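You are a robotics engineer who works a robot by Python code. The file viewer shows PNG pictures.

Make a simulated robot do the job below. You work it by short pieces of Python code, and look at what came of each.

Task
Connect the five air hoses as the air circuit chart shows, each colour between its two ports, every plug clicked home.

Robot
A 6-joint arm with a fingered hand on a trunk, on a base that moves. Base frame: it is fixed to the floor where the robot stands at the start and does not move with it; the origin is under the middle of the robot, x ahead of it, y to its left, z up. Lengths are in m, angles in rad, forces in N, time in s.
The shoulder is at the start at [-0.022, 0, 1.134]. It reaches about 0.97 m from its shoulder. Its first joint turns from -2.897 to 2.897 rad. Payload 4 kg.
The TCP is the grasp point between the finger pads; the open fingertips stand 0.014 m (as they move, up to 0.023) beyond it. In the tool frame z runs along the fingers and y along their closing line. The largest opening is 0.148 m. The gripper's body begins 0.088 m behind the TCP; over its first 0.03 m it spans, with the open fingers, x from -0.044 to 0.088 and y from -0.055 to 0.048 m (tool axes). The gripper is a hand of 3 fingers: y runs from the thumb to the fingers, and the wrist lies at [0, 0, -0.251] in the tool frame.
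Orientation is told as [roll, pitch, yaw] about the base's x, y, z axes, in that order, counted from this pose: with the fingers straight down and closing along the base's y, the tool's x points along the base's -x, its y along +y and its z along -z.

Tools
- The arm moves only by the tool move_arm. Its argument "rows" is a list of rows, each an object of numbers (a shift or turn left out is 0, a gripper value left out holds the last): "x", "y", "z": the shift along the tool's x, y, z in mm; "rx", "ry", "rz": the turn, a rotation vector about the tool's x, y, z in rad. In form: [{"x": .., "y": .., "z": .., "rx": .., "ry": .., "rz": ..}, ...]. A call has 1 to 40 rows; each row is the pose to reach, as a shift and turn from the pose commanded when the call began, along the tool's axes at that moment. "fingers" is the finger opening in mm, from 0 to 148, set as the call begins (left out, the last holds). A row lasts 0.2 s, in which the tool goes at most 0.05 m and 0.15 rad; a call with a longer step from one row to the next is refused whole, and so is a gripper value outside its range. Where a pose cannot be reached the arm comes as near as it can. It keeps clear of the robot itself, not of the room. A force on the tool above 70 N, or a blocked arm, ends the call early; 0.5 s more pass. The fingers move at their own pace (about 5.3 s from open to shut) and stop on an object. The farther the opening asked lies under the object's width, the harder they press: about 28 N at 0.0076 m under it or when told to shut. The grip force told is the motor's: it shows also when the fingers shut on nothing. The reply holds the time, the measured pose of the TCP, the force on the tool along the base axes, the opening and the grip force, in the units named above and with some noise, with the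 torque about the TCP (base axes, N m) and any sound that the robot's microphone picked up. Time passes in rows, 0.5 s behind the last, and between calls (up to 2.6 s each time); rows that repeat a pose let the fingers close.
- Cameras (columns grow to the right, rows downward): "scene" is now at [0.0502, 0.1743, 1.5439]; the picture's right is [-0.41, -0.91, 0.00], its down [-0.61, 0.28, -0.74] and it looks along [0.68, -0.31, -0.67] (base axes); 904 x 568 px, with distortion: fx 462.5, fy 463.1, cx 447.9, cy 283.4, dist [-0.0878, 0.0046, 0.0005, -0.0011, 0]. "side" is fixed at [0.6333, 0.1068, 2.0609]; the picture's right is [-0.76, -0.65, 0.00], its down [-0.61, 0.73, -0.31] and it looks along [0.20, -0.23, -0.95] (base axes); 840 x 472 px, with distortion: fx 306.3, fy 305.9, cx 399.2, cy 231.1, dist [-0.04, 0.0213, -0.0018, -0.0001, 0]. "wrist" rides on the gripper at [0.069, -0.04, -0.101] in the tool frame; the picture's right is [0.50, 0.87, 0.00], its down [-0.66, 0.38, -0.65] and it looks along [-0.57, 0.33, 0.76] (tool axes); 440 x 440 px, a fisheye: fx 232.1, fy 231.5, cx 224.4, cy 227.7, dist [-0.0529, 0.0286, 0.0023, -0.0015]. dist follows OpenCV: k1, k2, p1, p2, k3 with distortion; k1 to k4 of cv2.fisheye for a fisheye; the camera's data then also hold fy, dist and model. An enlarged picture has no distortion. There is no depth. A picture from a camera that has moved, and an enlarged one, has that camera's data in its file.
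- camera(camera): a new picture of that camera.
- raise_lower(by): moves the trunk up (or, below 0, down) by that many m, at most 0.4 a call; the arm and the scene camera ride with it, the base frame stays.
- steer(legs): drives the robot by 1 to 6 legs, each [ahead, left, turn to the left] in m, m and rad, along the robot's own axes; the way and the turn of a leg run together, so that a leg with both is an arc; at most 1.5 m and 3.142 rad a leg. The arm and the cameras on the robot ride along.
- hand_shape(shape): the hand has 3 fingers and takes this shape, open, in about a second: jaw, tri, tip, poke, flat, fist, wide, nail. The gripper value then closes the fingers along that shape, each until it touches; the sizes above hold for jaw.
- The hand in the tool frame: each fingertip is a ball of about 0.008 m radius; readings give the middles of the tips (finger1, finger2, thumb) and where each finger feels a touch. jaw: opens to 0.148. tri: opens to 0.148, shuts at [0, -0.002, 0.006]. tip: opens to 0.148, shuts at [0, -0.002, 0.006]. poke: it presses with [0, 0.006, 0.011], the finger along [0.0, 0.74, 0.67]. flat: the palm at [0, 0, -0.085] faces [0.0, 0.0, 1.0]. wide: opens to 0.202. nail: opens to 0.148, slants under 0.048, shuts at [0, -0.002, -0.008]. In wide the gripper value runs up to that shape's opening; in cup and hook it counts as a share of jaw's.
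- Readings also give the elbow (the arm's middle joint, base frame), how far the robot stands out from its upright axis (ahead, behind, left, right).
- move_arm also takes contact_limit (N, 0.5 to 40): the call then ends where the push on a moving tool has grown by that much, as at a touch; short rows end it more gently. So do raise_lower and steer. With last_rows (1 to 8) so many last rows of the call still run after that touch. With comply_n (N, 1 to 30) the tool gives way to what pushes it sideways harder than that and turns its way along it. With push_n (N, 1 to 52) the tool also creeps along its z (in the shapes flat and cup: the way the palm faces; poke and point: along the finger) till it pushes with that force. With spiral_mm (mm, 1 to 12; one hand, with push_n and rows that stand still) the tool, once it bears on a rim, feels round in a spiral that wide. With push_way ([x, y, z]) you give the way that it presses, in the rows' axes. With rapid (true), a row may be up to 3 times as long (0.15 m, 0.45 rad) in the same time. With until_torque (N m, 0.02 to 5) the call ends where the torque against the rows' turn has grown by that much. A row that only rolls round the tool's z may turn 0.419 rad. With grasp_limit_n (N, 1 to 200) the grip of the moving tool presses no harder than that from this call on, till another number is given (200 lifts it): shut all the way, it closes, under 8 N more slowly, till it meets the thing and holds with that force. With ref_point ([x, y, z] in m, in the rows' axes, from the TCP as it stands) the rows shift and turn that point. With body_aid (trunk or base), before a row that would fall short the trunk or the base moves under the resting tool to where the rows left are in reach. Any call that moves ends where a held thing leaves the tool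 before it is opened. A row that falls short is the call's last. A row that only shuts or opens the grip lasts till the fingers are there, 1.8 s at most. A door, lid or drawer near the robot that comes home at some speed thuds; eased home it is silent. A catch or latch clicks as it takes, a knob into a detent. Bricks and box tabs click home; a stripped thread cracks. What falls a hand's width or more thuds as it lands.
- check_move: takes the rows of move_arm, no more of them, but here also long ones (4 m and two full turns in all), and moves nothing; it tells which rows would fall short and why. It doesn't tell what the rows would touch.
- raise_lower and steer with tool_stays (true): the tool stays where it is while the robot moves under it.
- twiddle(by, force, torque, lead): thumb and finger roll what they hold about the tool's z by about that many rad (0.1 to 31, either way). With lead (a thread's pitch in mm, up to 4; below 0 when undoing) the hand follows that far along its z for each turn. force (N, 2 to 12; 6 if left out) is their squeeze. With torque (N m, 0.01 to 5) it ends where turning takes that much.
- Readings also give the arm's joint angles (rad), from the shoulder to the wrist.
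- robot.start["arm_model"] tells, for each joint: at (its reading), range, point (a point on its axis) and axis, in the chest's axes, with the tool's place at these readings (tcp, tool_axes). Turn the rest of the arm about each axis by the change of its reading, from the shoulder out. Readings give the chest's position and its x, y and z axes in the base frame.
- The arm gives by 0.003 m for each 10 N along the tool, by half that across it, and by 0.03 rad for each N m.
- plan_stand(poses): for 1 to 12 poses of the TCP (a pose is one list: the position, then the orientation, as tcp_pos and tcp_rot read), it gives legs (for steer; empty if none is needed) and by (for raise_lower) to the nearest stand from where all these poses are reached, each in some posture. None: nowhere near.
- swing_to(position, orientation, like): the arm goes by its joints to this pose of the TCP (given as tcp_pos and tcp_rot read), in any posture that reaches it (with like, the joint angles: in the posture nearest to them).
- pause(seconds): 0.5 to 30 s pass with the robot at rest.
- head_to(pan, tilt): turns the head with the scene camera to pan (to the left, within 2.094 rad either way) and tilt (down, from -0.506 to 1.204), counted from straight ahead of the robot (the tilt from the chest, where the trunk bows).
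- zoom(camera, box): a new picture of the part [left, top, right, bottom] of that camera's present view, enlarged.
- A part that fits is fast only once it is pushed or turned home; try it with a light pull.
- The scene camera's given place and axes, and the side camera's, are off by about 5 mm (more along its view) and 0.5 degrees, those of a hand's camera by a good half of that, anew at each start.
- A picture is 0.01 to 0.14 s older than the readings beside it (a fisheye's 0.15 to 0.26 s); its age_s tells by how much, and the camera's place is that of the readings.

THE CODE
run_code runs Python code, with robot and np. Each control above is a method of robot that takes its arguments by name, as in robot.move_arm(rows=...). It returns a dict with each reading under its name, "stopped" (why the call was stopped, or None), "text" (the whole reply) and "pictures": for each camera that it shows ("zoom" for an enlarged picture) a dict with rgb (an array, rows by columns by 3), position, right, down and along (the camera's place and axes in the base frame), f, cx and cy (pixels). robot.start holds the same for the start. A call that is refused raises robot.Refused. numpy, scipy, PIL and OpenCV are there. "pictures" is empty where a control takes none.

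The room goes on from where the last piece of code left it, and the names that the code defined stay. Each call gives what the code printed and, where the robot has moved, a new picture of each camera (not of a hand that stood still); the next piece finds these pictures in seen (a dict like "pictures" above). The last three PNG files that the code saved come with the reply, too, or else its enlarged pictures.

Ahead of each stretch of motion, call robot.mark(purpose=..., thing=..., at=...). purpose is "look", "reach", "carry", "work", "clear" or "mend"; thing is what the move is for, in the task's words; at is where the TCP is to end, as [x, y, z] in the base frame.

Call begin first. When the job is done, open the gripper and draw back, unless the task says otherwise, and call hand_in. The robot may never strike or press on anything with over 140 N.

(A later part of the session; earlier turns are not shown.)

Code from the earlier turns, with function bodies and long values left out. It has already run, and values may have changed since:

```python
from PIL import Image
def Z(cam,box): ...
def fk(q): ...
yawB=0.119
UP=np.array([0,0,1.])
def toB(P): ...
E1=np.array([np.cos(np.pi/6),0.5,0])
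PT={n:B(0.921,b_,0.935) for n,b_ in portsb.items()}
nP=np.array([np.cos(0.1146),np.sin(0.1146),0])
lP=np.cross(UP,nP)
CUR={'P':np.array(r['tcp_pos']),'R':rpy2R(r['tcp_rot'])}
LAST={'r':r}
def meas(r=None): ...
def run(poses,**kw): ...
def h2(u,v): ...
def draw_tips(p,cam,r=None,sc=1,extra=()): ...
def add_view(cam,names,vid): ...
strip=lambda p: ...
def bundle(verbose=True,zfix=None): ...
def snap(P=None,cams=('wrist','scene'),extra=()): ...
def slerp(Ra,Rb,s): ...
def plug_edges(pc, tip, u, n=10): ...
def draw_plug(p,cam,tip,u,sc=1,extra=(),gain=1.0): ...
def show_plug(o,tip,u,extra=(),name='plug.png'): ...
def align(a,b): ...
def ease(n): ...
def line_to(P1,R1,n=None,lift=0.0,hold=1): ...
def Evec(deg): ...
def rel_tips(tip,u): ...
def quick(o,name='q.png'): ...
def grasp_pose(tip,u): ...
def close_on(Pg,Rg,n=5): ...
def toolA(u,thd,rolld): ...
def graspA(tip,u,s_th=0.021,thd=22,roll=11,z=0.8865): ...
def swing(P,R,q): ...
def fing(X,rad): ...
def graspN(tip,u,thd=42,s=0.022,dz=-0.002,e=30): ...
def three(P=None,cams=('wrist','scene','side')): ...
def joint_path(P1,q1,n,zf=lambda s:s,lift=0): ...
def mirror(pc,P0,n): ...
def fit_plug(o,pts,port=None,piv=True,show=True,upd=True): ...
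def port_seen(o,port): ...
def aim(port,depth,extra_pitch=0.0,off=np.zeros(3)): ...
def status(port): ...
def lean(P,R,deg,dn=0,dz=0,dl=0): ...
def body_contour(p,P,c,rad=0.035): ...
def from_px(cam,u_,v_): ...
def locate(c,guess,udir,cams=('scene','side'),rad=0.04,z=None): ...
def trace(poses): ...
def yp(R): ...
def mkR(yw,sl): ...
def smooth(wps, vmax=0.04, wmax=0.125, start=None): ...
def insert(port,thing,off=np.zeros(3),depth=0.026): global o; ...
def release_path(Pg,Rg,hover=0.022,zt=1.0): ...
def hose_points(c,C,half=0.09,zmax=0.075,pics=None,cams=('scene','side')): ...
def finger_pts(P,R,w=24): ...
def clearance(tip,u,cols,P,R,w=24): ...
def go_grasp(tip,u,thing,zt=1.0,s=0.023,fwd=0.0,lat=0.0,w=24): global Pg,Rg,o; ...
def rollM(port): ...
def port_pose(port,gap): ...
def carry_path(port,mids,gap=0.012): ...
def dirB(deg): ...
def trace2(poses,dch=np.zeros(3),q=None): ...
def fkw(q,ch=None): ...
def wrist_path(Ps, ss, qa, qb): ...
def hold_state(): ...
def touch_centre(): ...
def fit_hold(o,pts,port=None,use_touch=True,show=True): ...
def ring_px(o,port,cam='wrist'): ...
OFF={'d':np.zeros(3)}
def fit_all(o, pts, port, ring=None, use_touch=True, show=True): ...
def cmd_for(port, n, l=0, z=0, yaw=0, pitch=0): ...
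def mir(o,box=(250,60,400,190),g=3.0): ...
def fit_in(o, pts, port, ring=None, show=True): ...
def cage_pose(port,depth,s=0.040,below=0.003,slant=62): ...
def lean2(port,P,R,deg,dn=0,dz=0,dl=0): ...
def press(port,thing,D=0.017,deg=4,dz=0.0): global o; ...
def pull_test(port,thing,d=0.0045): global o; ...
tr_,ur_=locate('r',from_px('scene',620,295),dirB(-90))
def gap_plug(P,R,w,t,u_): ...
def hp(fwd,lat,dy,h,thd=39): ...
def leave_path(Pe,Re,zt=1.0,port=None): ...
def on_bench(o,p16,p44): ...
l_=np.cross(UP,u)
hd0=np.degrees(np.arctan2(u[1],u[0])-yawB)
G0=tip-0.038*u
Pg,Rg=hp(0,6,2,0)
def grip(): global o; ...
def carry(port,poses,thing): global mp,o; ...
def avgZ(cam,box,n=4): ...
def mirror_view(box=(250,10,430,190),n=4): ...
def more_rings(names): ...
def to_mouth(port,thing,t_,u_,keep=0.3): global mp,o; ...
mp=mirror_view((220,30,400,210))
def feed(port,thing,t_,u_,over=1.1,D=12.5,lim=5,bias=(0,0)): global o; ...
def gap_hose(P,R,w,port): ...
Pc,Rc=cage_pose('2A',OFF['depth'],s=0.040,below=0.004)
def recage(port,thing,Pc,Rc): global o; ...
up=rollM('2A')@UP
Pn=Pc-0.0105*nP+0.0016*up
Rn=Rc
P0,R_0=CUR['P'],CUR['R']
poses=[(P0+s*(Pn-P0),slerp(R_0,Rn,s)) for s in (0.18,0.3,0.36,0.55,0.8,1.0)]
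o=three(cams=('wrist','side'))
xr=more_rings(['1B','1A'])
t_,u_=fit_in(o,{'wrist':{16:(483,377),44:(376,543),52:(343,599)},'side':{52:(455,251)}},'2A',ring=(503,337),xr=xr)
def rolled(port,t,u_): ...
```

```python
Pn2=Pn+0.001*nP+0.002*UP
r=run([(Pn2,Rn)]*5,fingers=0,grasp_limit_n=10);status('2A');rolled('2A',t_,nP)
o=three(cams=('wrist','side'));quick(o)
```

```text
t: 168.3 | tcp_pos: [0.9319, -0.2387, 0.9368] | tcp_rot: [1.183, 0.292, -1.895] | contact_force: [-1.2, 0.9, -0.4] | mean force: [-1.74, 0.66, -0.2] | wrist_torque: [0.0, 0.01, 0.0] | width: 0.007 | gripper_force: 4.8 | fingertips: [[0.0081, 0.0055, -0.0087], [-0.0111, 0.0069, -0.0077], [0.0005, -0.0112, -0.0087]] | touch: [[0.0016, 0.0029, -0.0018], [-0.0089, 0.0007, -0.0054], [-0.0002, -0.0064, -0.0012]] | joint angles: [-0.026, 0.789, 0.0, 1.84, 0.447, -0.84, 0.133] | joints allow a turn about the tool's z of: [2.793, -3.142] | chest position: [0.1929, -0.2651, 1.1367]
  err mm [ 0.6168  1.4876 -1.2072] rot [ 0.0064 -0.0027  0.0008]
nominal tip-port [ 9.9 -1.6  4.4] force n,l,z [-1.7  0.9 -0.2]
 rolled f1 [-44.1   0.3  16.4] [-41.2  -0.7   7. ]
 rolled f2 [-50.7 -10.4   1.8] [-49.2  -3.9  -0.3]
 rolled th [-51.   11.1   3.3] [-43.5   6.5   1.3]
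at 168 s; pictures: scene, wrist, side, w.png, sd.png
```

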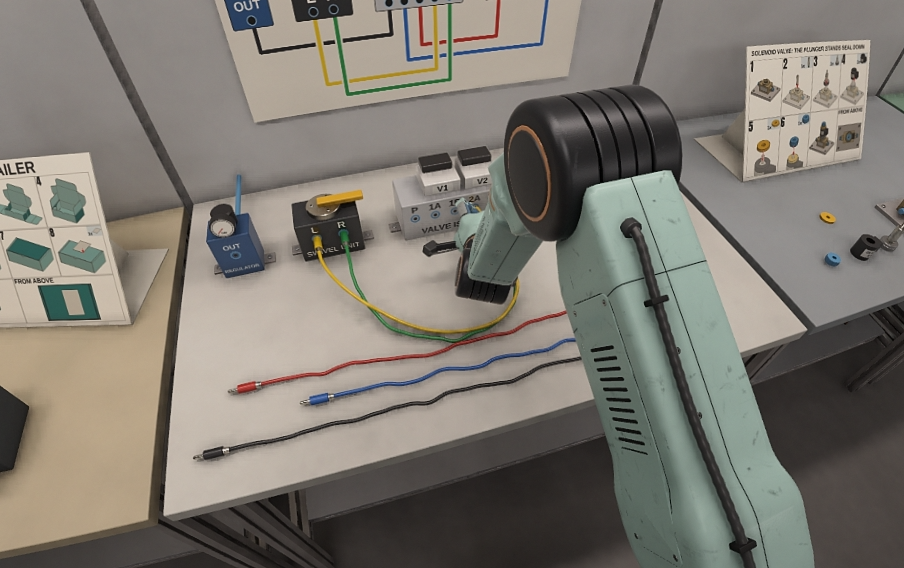

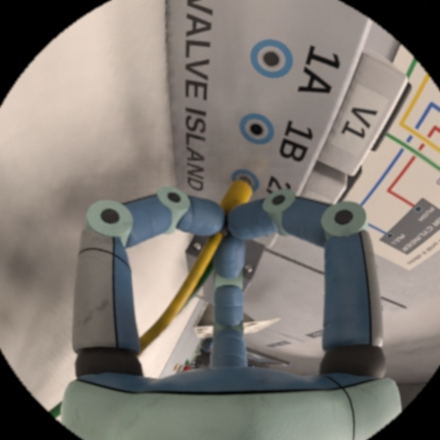

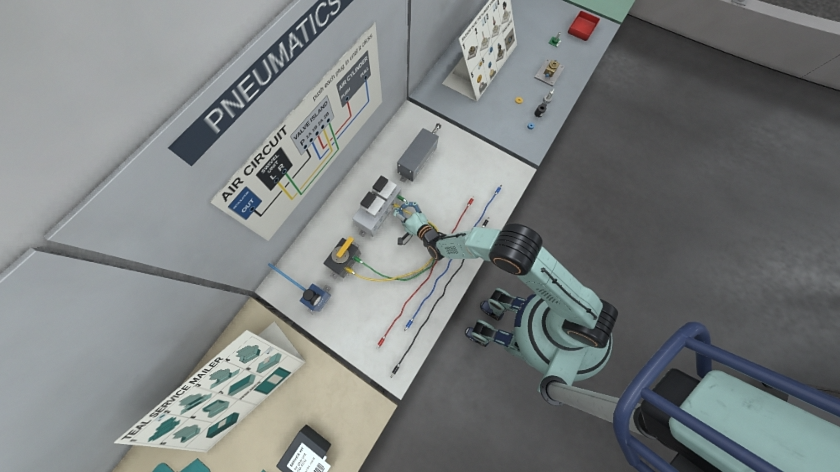

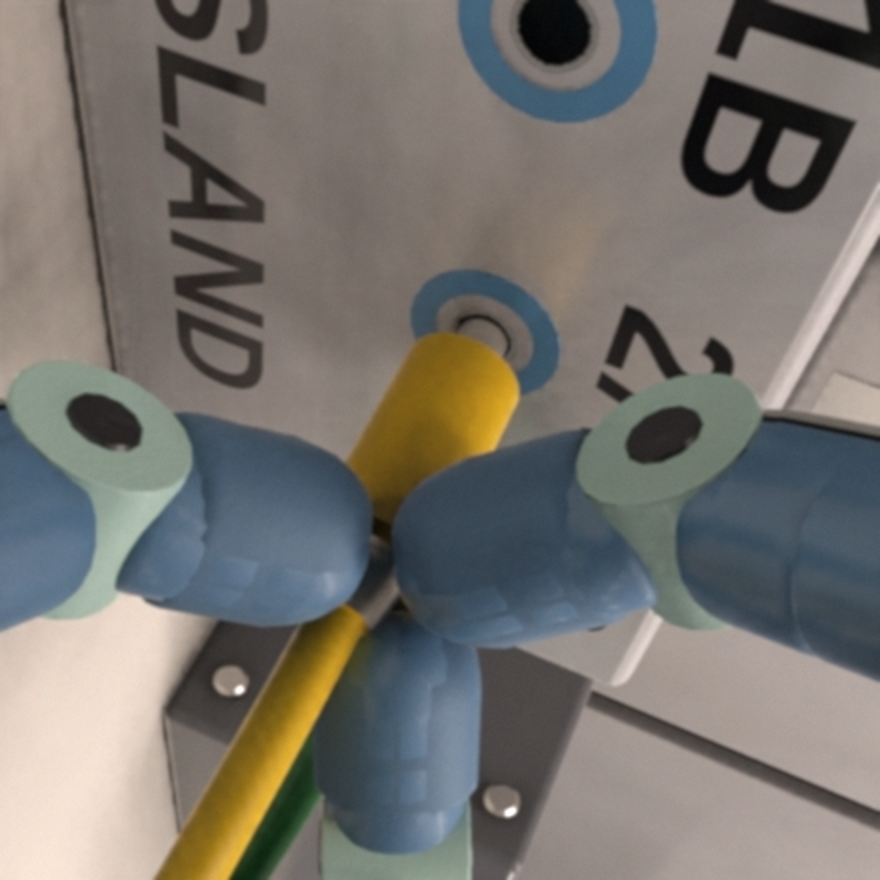

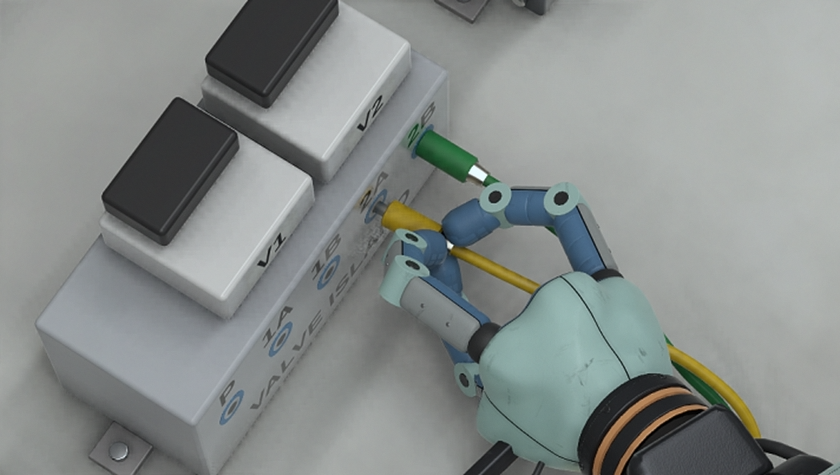

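```python
def wrench(port,depth=0.004):
    r=LAST['r'];Pm,_=meas();F=np.array(r['contact_force']);T=np.array(r['wrist_torque'])+np.cross(Pm+OFF['d']-(PT[port]+depth*nP),F)
    print('moment about the pin (n,l,z)',np.round([T@v for v in (nP,lP,UP)],2))
P0,R_0=CUR['P'],CUR['R']
poses=[(P0+a*nP/1000+c*up/1000,R_0) for a,c in [(0.7,-0.5),(2.5,-0.8),(6,-0.8),(10,-0.8),(14,-0.8)]]
robot.mark(purpose='work',thing='other yellow hose plug',at=(meas()[0]+0.008*nP).tolist())
r=run(poses,grasp_limit_n=18);status('2A');rolled('2A',t_,nP);wrench('2A')
o=three(cams=('wrist','side'));quick(o)
```

```text
t: 169.7 | tcp_pos: [0.939, -0.2372, 0.9377] | tcp_rot: [1.178, 0.288, -1.897] | contact_force: [-14.6, 1.3, -0.6] | wrist_torque: [0.0, 0.07, 0.0] | width: 0.0094 | gripper_force: 5.3 | fingertips: [[0.007, 0.0047, -0.0101], [-0.0122, 0.0062, -0.0091], [-0.0005, -0.0121, -0.0088]] | touch: [[0.0019, 0.0028, -0.0033], [-0.0083, 0.0023, -0.0038], [-0.0012, -0.0068, -0.0021]] | joint angles: [-0.026, 0.801, 0.0, 1.805, 0.461, -0.815, 0.115] | joints allow a turn about the tool's z of: [2.793, -3.142] | chest position: [0.1914, -0.2659, 1.1372] | heard: snap
  err mm [-6.153   2.6991  0.3145] rot [0.0041 0.0031 0.0003]
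nominal tip-port [17.1 -0.9  5. ] force n,l,z [-14.4   3.   -0.6]
 rolled f1 [-38.6   0.4  17. ] [-35.2  -0.5   9.1]
 rolled f2 [-45.3 -10.4   2.5] [-39.9  -5.1   1.3]
 rolled th [-44.5  11.3   3.3] [-37.6   6.3   1.9]
moment about the pin (n,l,z) [-0.    0.   -0.03]
at 170 s; pictures: scene, wrist, side, w.png, sd.png
```

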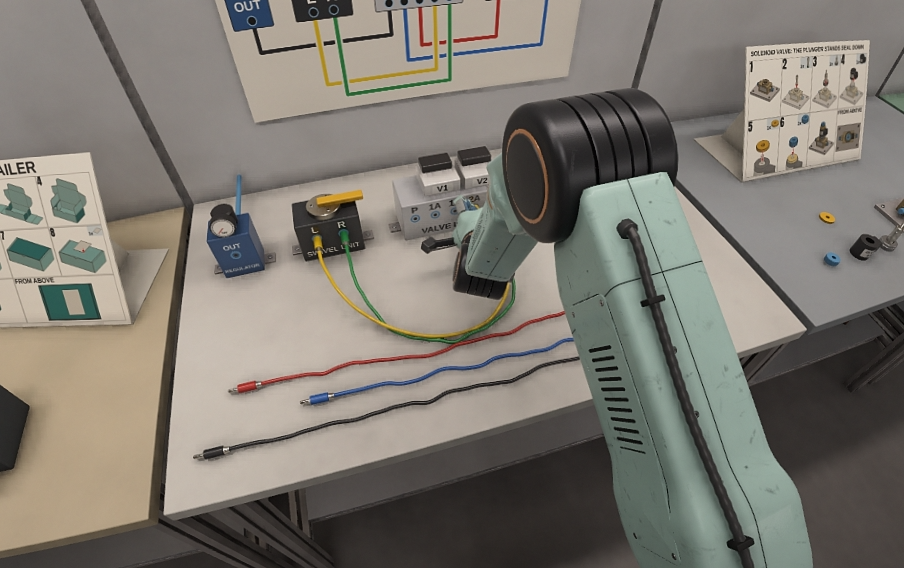

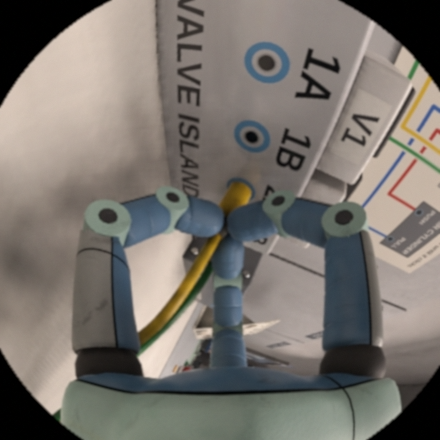

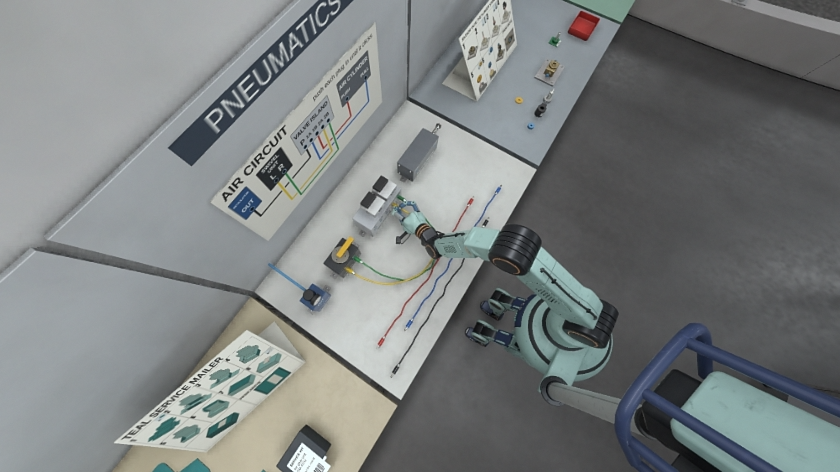

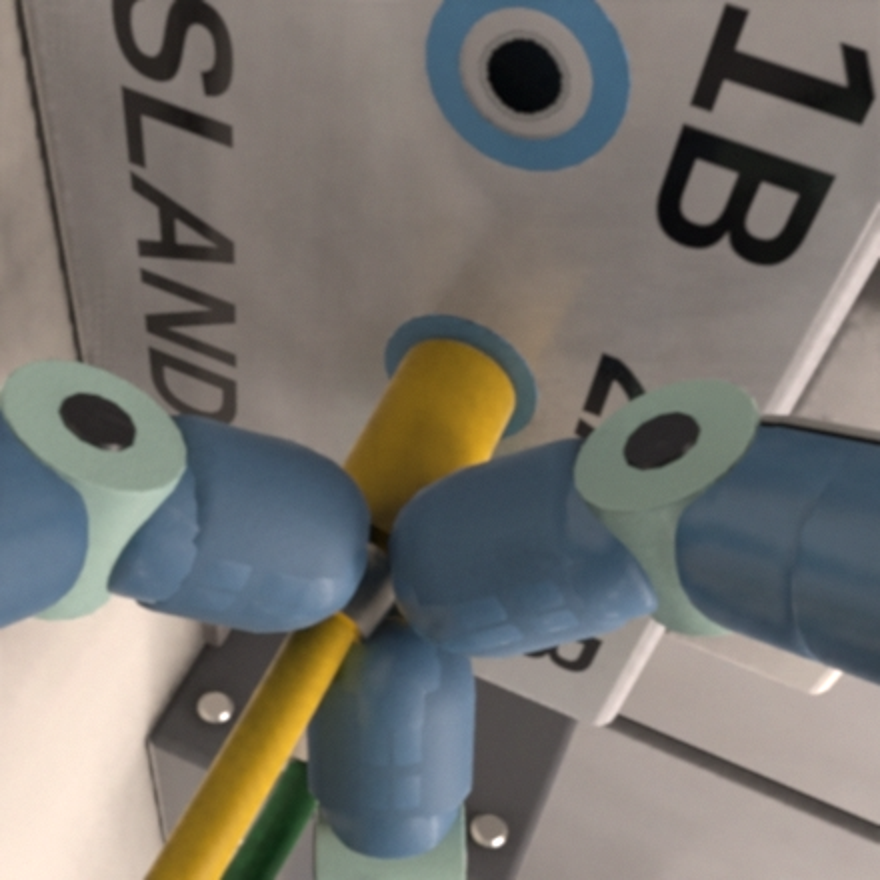

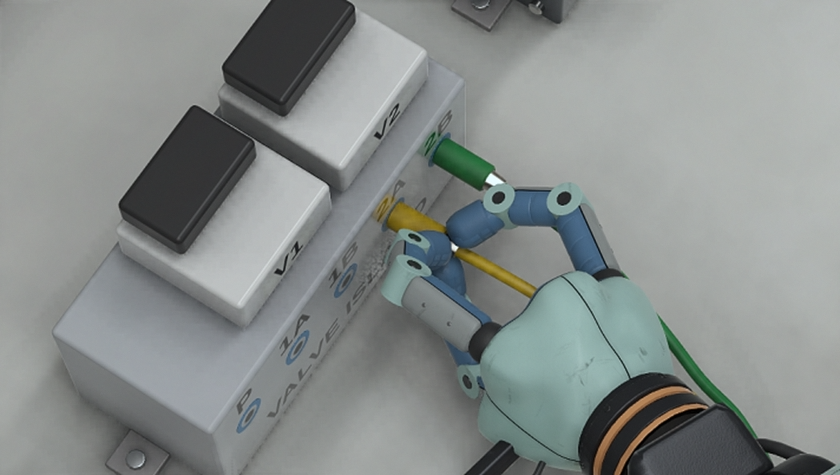

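```python
pull_test('2A','other yellow hose plug',d=0.004);rolled('2A',PT['2A']+0.016*nP,nP)
tip,u=locate('r',from_px('scene',244,387),dirB(90))
Image.fromarray(Z('scene',[170,250,530,476])['rgb']).save('s.png')
```

```text
t: 171.1 | tcp_pos: [0.9375, -0.2394, 0.9367] | tcp_rot: [1.183, 0.29, -1.895] | contact_force: [2.6, 2.8, -0.1] | wrist_torque: [0.03, 0.02, -0.02] | width: 0.0056 | gripper_force: 9.9 | fingertips: [[0.0055, 0.0025, -0.0103], [-0.0102, 0.0066, -0.0071], [0.0001, -0.0103, -0.008]] | touch: [[0.0, 0.0004, -0.004], [-0.0069, 0.0005, -0.0014], [-0.003, -0.0061, -0.0032]] | joint angles: [-0.026, 0.796, 0.0, 1.822, 0.45, -0.833, 0.127] | joints allow a turn about the tool's z of: [2.793, -3.142] | chest position: [0.1924, -0.2666, 1.1385]
  err mm [ 2.2611  0.648  -0.6855] rot [ 0.0045 -0.0021  0.0008]
nominal tip-port [15.4 -2.9  4.2] force n,l,z [ 2.9  2.5 -0.1]
 rolled f1 [-48.6   0.4  13.2] [-45.7  -0.5   5.1]
 rolled f2 [-51.2 -10.9   1.4] [-46.2  -4.   -1.4]
 rolled th [-51.7   8.8   2.3] [-47.7   3.6  -0.4]
scene [0.6768 0.1093 0.8868] dir deg 89.4 fit mm 0.13
side [0.6771 0.1097 0.8868] dir deg 89.5 fit mm 0.23
at 171 s; pictures: scene, wrist, side, w.png, loc.png, s.png
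```

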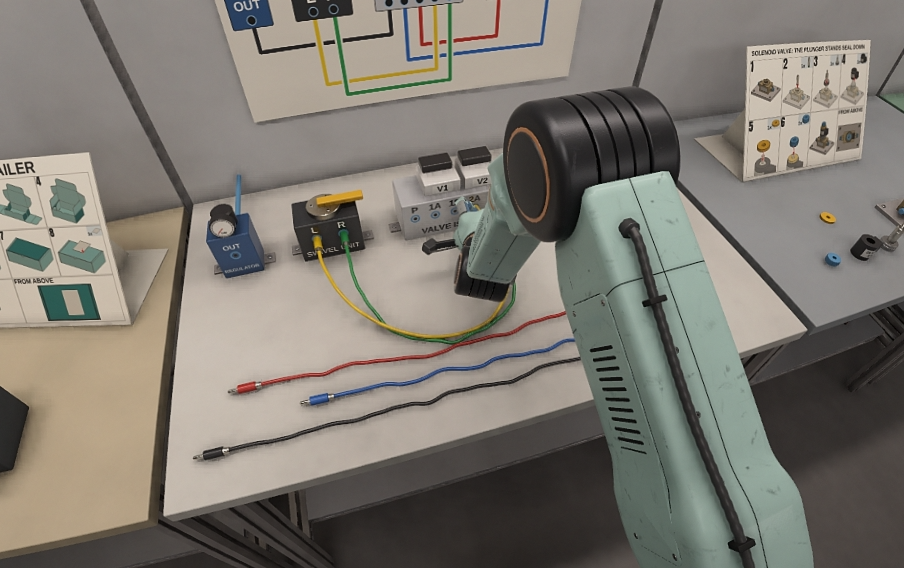

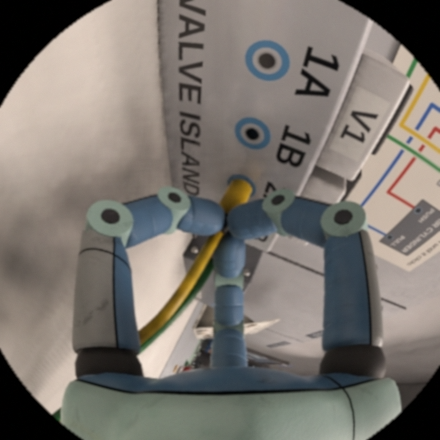

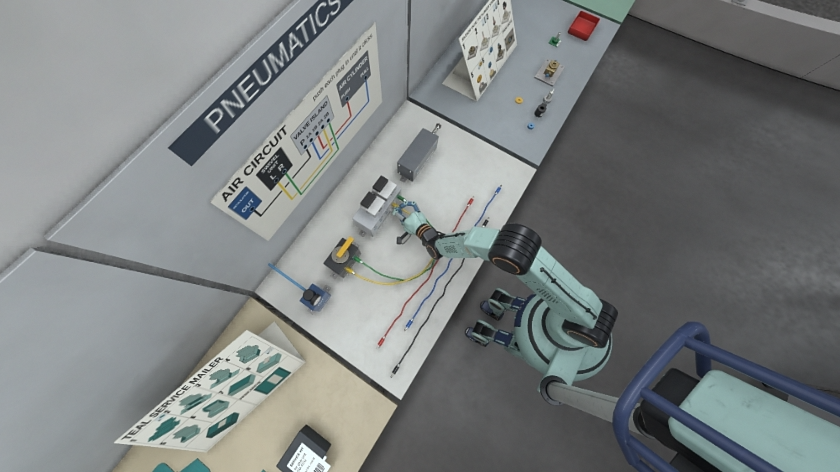

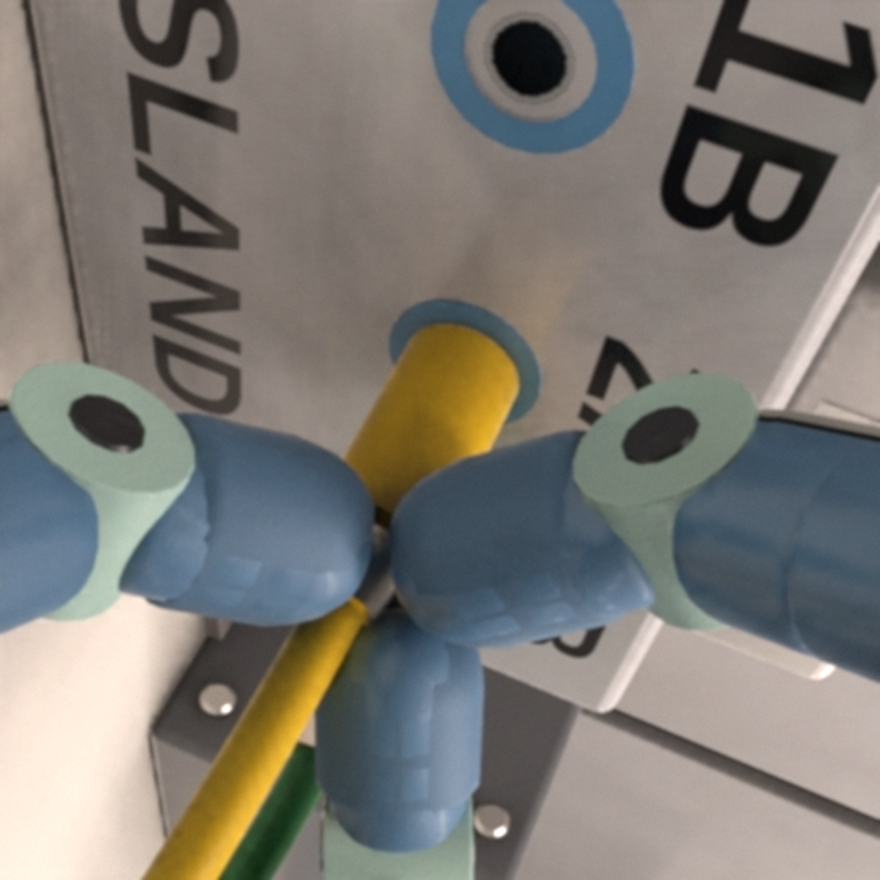

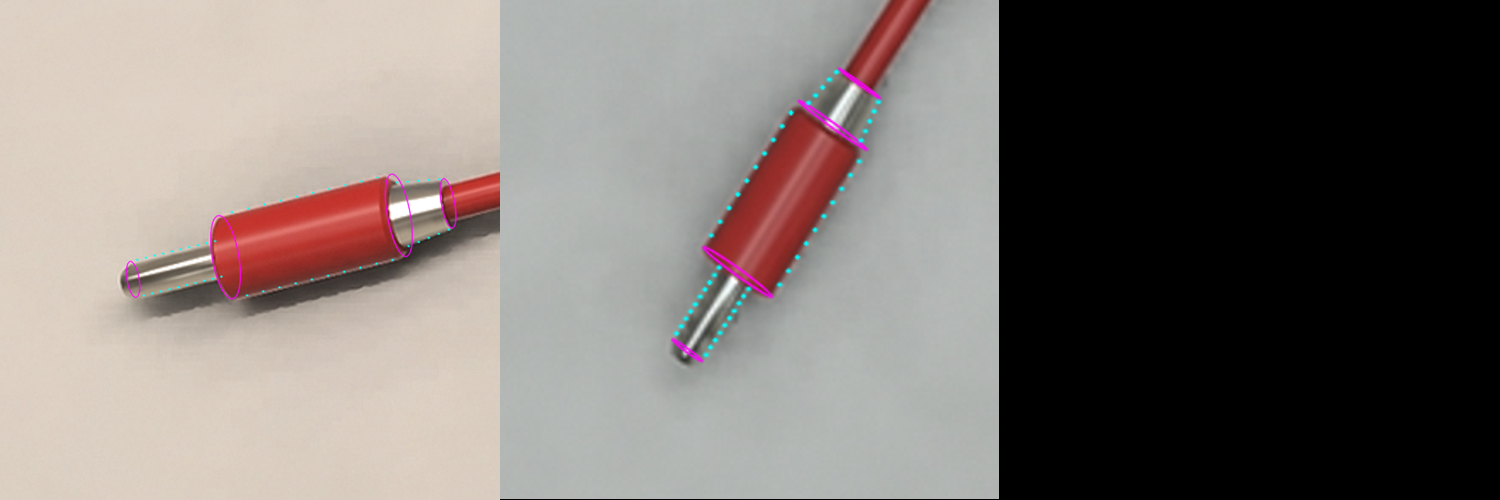

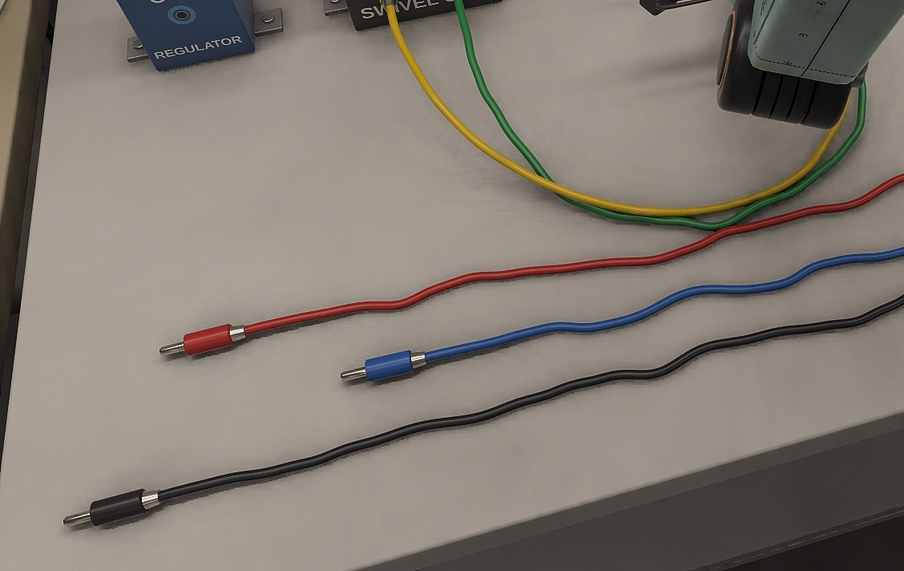

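```python
tip,u=locate('r',tr_-0.03*ur_,dirB(-90),cams=('side',));print(toB(tip-tr_)*1000)
if np.linalg.norm(tip-tr_)<0.0015: tip,u=tr_,ur_
def set_target():
    global l_,hd0,G0,Pg,Rg
    l_=np.cross(UP,u);hd0=np.degrees(np.arctan2(u[1],u[0])-yawB);G0=tip-0.038*u;Pg,Rg=hp(0,0,0,0)
set_target()
H=clearance(tip,u,'b',Pg,Rg)
poses=leave_path(*hp(0,0,0,22),port='2A',zt=0.985)+[hp(0,0,0,h) for h in (13,7,3.5,2)]
trace(poses);print([toB(P).round(3).tolist() for P,R in poses])
```

```text
side [ 0.6759 -0.551   0.8868] dir deg -89.0 fit mm 0.29
[ 1.4683 -0.0079  0.    ]
b none
rows 24 ok True q end [ 0.22  0.68  0.    1.82  2.01 -0.72  0.23] max dq [0.06 0.06 0.   0.04 0.14 0.04 0.05] q5 -0.84 -0.72 step 0.03 0.144
[[0.9, -0.35, 0.937], [0.898, -0.35, 0.937], [0.895, -0.348, 0.94], [0.89, -0.342, 0.947], [0.88, -0.338, 0.966], [0.868, -0.337, 0.974], [0.854, -0.346, 0.978], [0.839, -0.361, 0.981], [0.826, -0.379, 0.982], [0.812, -0.397, 0.984], [0.798, -0.416, 0.984], [0.783, -0.435, 0.985], [0.765, -0.454, 0.985], [0.746, -0.475, 0.982], [0.727, -0.496, 0.978], [0.707, -0.518, 0.972], [0.688, -0.539, 0.964], [0.676, -0.553, 0.952], [0.675, -0.553, 0.935], [0.675, -0.553, 0.911], [0.675, -0.553, 0.902], [0.675, -0.553, 0.896], [0.675, -0.553, 0.892], [0.675, -0.553, 0.891]]
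at 171 s; pictures: loc.png
```

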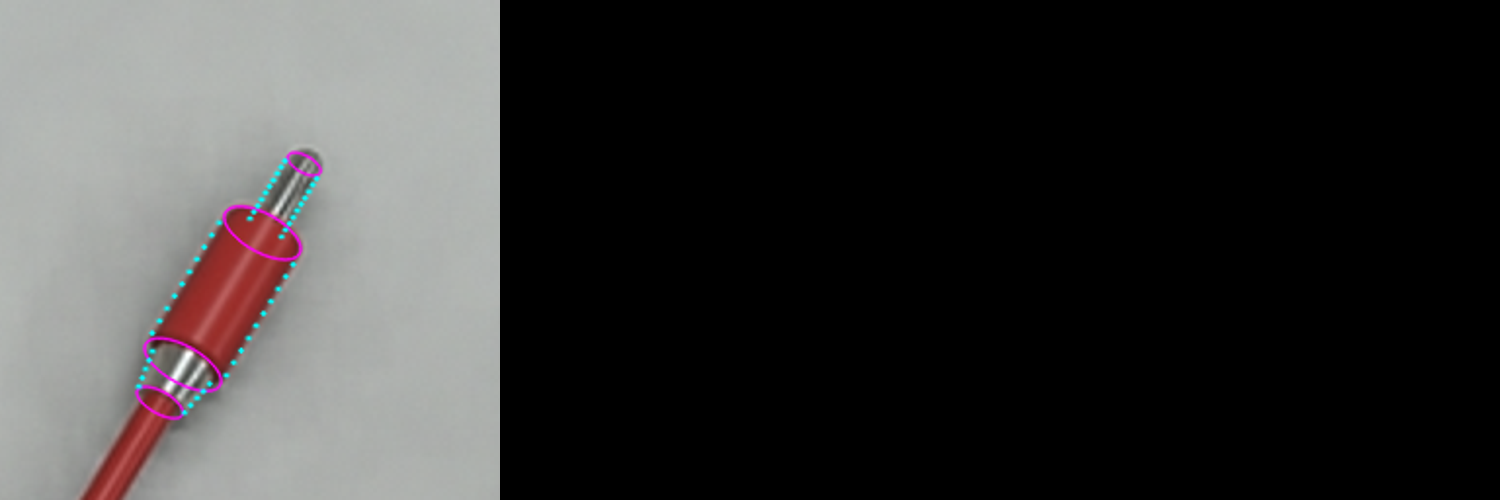

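```python
def go(poses,things,w=24):
    global o
    robot.mark(purpose='clear',thing=things[0],at=poses[5][0].tolist())
    r=run(poses[:6],fingers=w);assert not r['stopped']
    robot.mark(purpose='reach',thing=things[1],at=poses[-1][0].tolist())
    r=run(poses[6:]);rel_tips(tip,u)
    o=three(cams=('wrist',));quick(o);show_plug(o,tip,u)
go(poses,('yellow hose plug in 2A','red hose plug'))
```

```text
t: 173.4 | tcp_pos: [0.9025, -0.2319, 0.9726] | tcp_rot: [1.118, 0.364, -2.012] | contact_force: [-0.1, -0.3, -0.3] | wrist_torque: [0.03, -0.03, 0.03] | width: 0.0241 | gripper_force: 0.2 | fingertips: [[0.018, 0.0097, -0.0084], [-0.0181, 0.01, -0.0084], [0.0005, -0.0204, -0.008]] | joint angles: [-0.075, 0.656, 0.0, 1.932, 0.627, -0.784, 0.122] | joints allow a turn about the tool's z of: [2.793, -3.142] | chest position: [0.1922, -0.2669, 1.1385]
  err mm [ 0.2601 -0.1729 -1.7996] rot [0.0011 0.0002 0.0071]
t: 177.3 | tcp_pos: [0.7368, -0.4654, 0.8904] | tcp_rot: [0.379, 0.575, 2.312] | contact_force: [-1.4, 0.0, 5.8] | wrist_torque: [0.13, -0.04, 0.02] | width: 0.0239 | gripper_force: 0.0 | fingertips: [[0.018, 0.0097, -0.0084], [-0.0166, 0.0115, -0.0081], [0.0003, -0.0197, -0.0088]] | touch: [-, [-0.0403, 0.0184, -0.0079], [-0.0048, -0.0427, -0.0085]] | joint angles: [0.216, 0.684, 0.0, 1.82, 2.014, -0.714, 0.234] | joints allow a turn about the tool's z of: [2.793, -3.142] | chest position: [0.1936, -0.2658, 1.1372]
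  err mm [ 1.026   3.1546 -0.1982] rot [ 0.0043 -0.0026 -0.0024]
f1 [-20.7   1.5  22.9] None
f2 [-43.2 -17.2   4.5] [-56.5 -35.   -6.4]
th [-44.3  18.2   4.5] [-56.5  35.7  -5.6]
at 177 s; pictures: scene, wrist, side, w.png, plug.png
```

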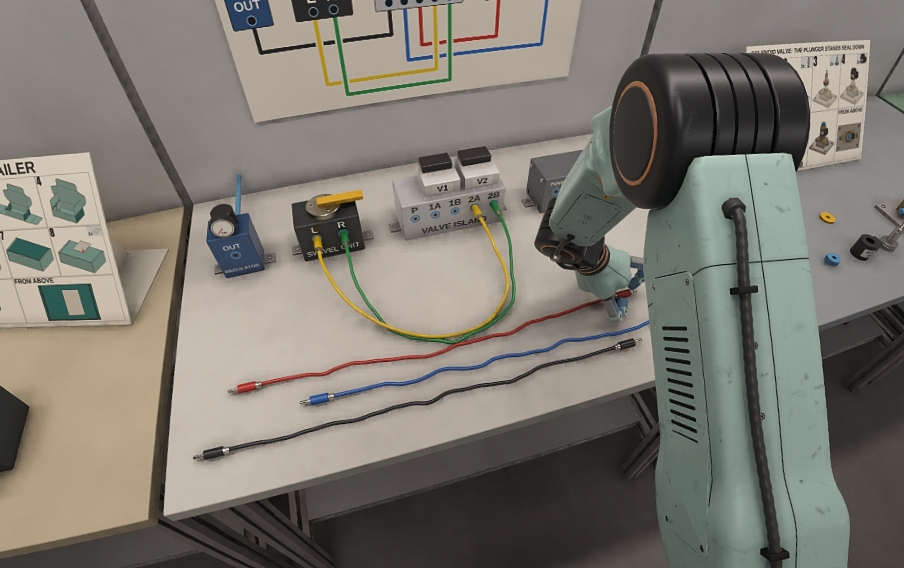

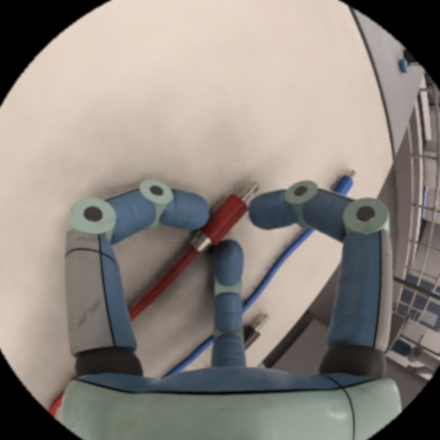

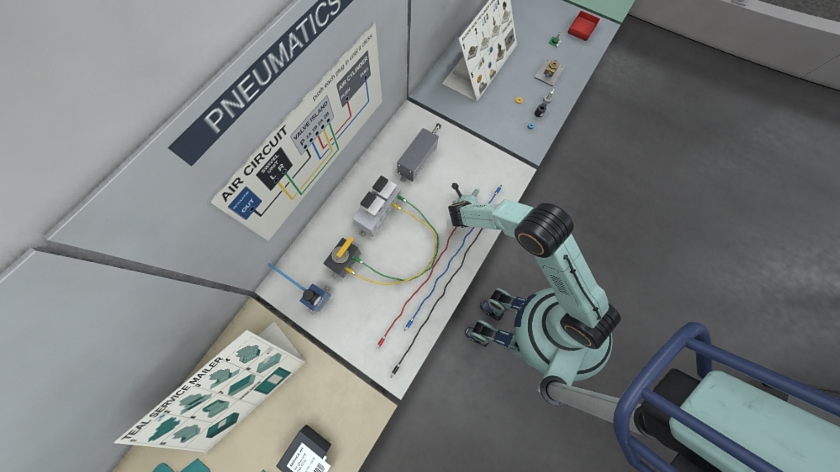

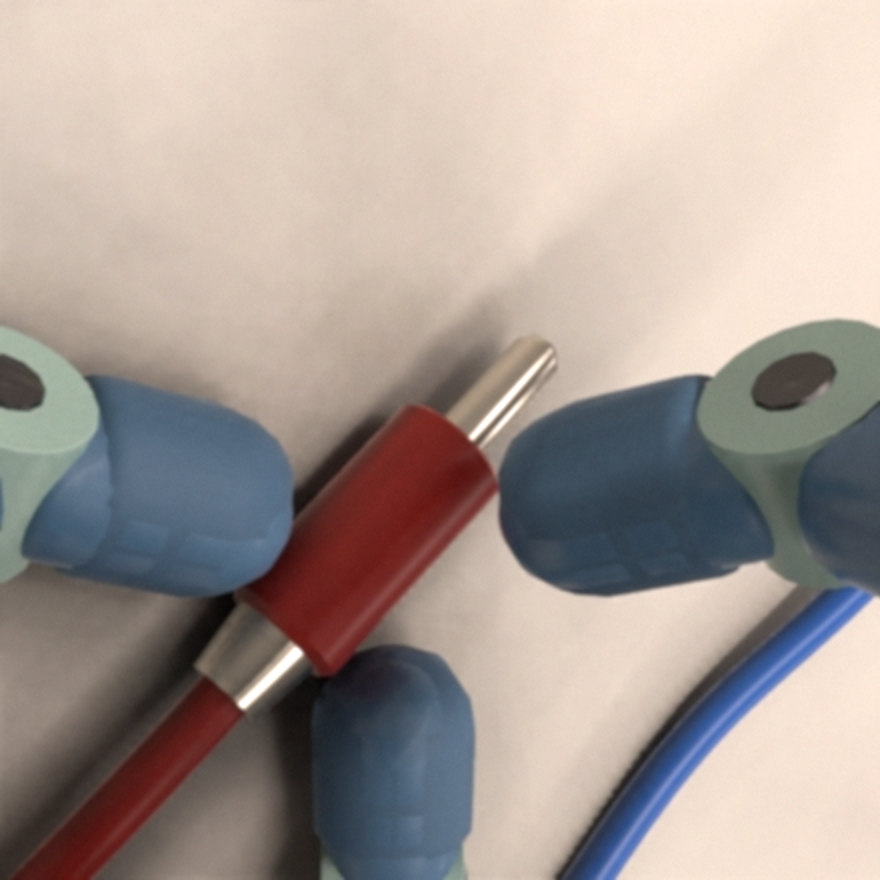

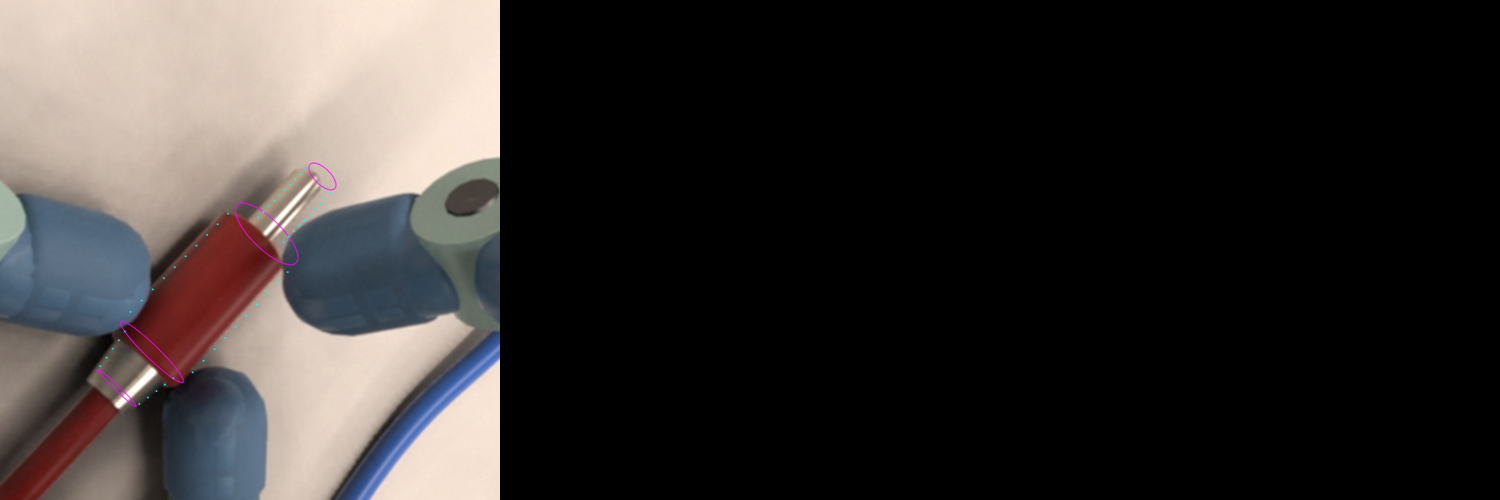

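```python
def good_hold():
    r=LAST['r'];tc=r.get('touch') or [None]*3
    return all(t is not None for t in tc) and np.array(r['fingertips'][0])@E1>0.007 and 0.0095<r['width']<0.014
grip()
HOLD0=dict(tip=np.array([0.0178,0.0098,0.0235]),u=np.array([0.612,0.345,0.712]));HOLD0['u']/=np.linalg.norm(HOLD0['u'])
def carry(port,poses,thing):
    global o,mp
    robot.mark(purpose='carry',thing=thing,at=poses[-1][0].tolist())
    r=run(poses[:-1],grasp_limit_n=9);hold_state()
    o=three(cams=('wrist','side'));quick(o);mp=mirror_view();return r
if good_hold():
    poses=carry_path('PUSH',[(0.735,-0.572,0.94,0.35,42),(0.835,-0.545,0.942,0.85,45)],gap=0.009)
    assert trace(poses)
    r=carry('PUSH',poses,'red hose plug')
```

```text
t: 179.0 | tcp_pos: [0.7375, -0.4656, 0.8881] | tcp_rot: [0.371, 0.575, 2.31] | contact_force: [0.7, 0.9, 12.0] | mean force: [1.02, 1.46, 11.49] | wrist_torque: [0.19, -0.07, -0.06] | width: 0.0126 | gripper_force: 6.8 | fingertips: [[0.0095, 0.0059, -0.0103], [-0.0115, 0.0101, -0.0082], [-0.0002, -0.0145, -0.0083]] | touch: [[0.0042, 0.0017, -0.0028], [-0.0093, 0.0029, -0.0024], [-0.0045, -0.0086, -0.003]] | joint angles: [0.216, 0.688, 0.0, 1.82, 2.012, -0.71, 0.241] | joints allow a turn about the tool's z of: [2.793, -3.142] | chest position: [0.1935, -0.2655, 1.1372]
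  err mm [1.6973 2.8729 2.0018] rot [ 0.0088 -0.0075 -0.0001]
f1 [-28.8   1.2  16.3] [-29.3   2.3   6.3]
f2 [-40.1 -12.9   4.5] [-37.8  -5.5  -1. ]
th [-42.1  14.1   3.3] [-39.4   6.9  -1.4]
f1 r,z 11.2 -10.3 touch [True, True, True] w 0.0126
rows 23 ok True q end [ 0.43  0.77  0.    1.53 -1.5  -0.33  2.28] max dq [0.02 0.04 0.   0.08 0.41 0.06 0.32] q5 -0.74 -0.2 step 0.02 0.099
t: 183.8 | tcp_pos: [0.9465, -0.4181, 0.9322] | tcp_rot: [0.466, 0.664, -2.351] | contact_force: [0.8, 1.3, 0.0] | wrist_torque: [0.03, -0.05, -0.02] | width: 0.0113 | gripper_force: 5.8 | fingertips: [[0.0104, 0.0047, -0.0089], [-0.0139, 0.0072, -0.0073], [-0.0002, -0.0145, -0.0083]] | touch: [[0.0035, 0.0036, -0.0006], [-0.0125, 0.0023, -0.0014], [-0.0047, -0.009, -0.0031]] | joint angles: [0.429, 0.777, 0.0, 1.517, -1.513, -0.325, 2.297] | joints allow a turn about the tool's z of: [0.698, -5.236] | chest position: [0.193, -0.2658, 1.1376]
  err mm [ 0.7914  0.1598 -3.3246] rot [ 0.002   0.0019 -0.0029]
f1 r,z 11.4 -8.9 touch [True, True, True] w 0.0113
at 184 s; pictures: scene, wrist, side, w.png, sd.png, m.png
```

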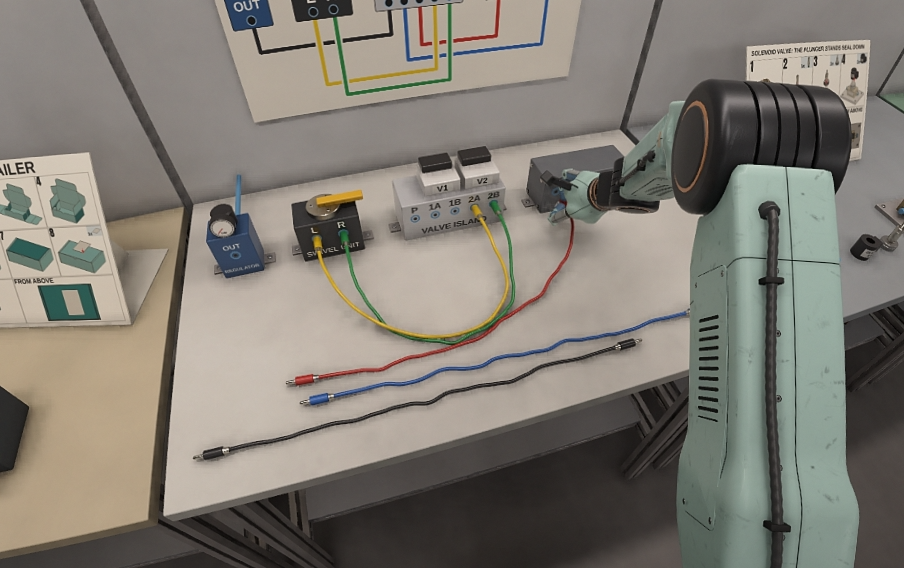

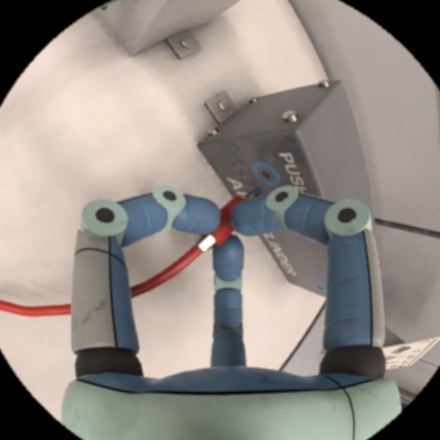

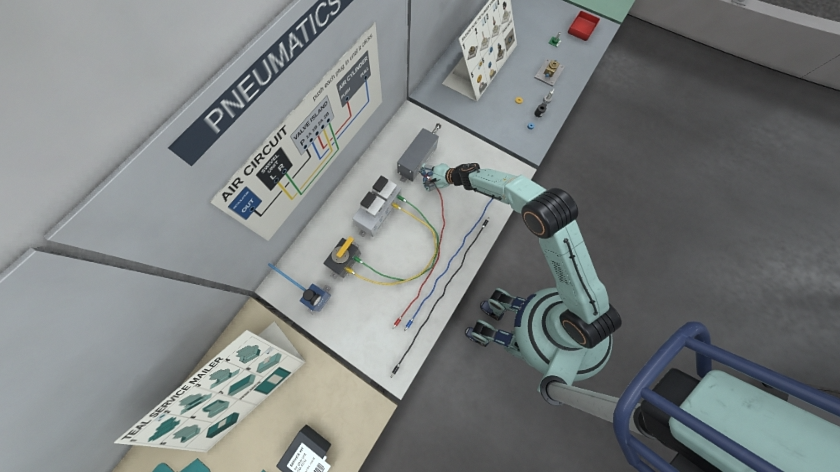

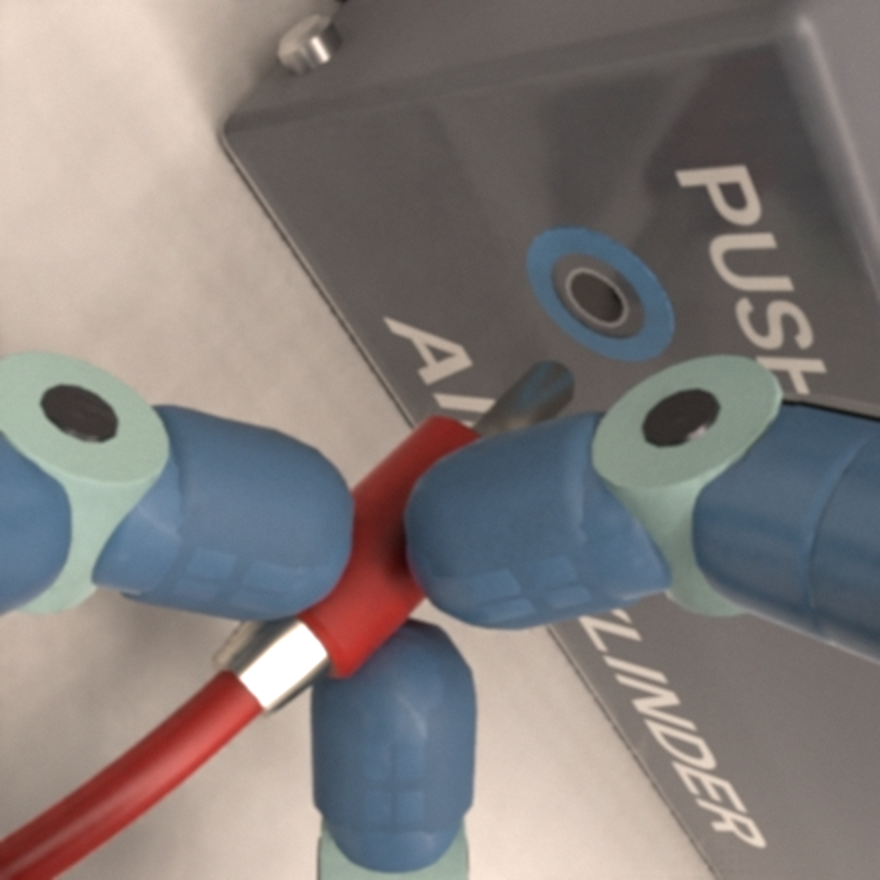

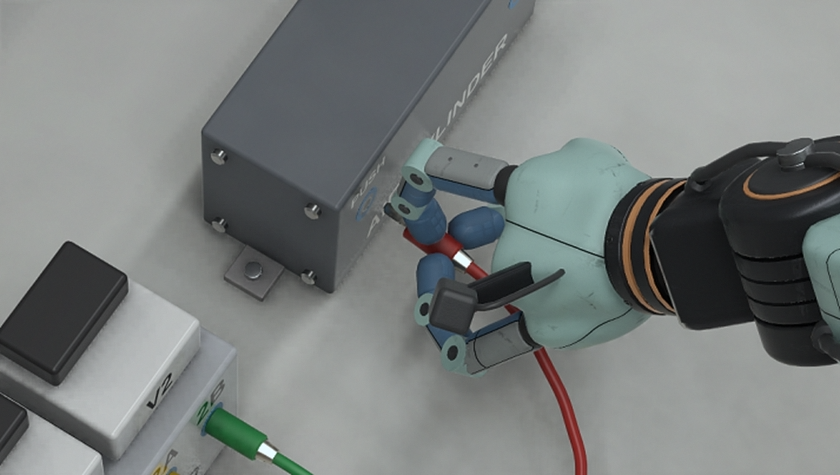

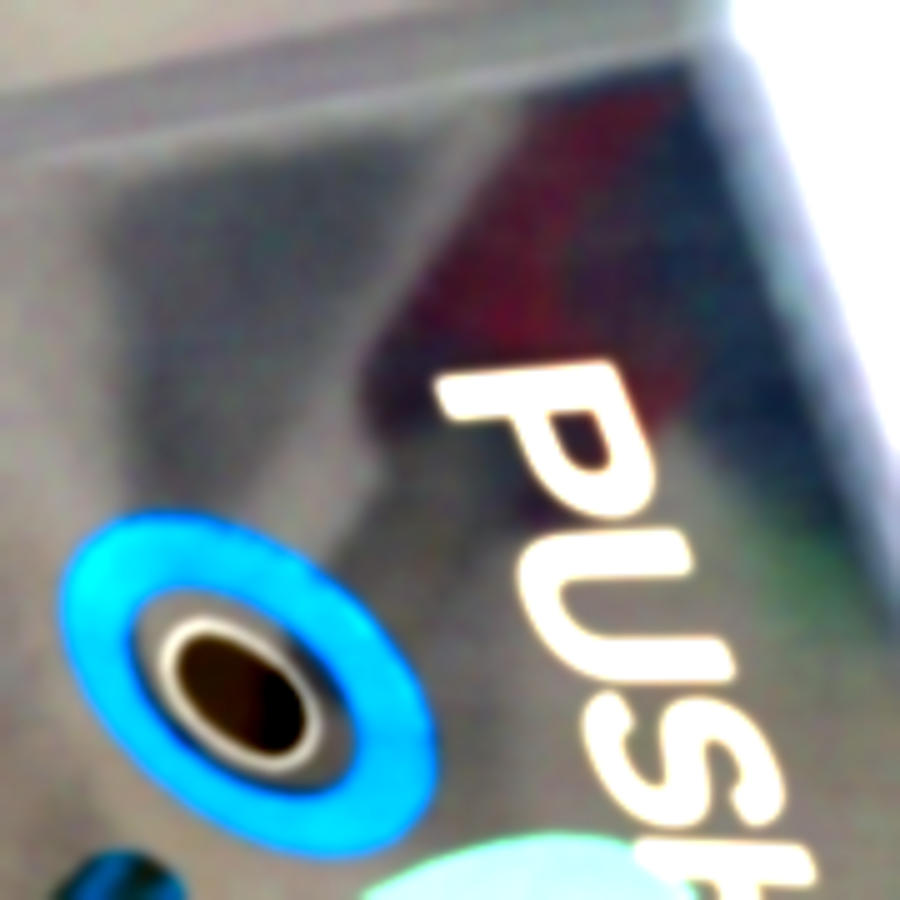

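```python
t_,u_=fit_all(o,{'wrist':{0:(558,377),52:(246,688)},'side':{0:(390,207),52:(469,266)},'mirror':{16:mp(478,432)}},'PUSH')
```

```text
cost 9.5 sd [ 0.3  0.4  0.5  9.7 13.8  0.4  0.3  0.5] ring [597. 295.] hand off [2.4 0.2 0.2] | tool [13.3 14.2 22.1] from z 45.9 az 37.1
tip-port (n,l,z) mm [-8.1 -5.7 -3.3] yaw,pitch deg [-5.7  1. ]
f1 [-27.3   4.3  17.1] [-26.    2.    6.6]
f2 [-39.1 -11.    2. ] [-36.3  -5.8  -3. ]
th [-41.3  14.5   3.6] [-37.9   7.8  -1. ]
at 184 s; pictures: plug.png
```

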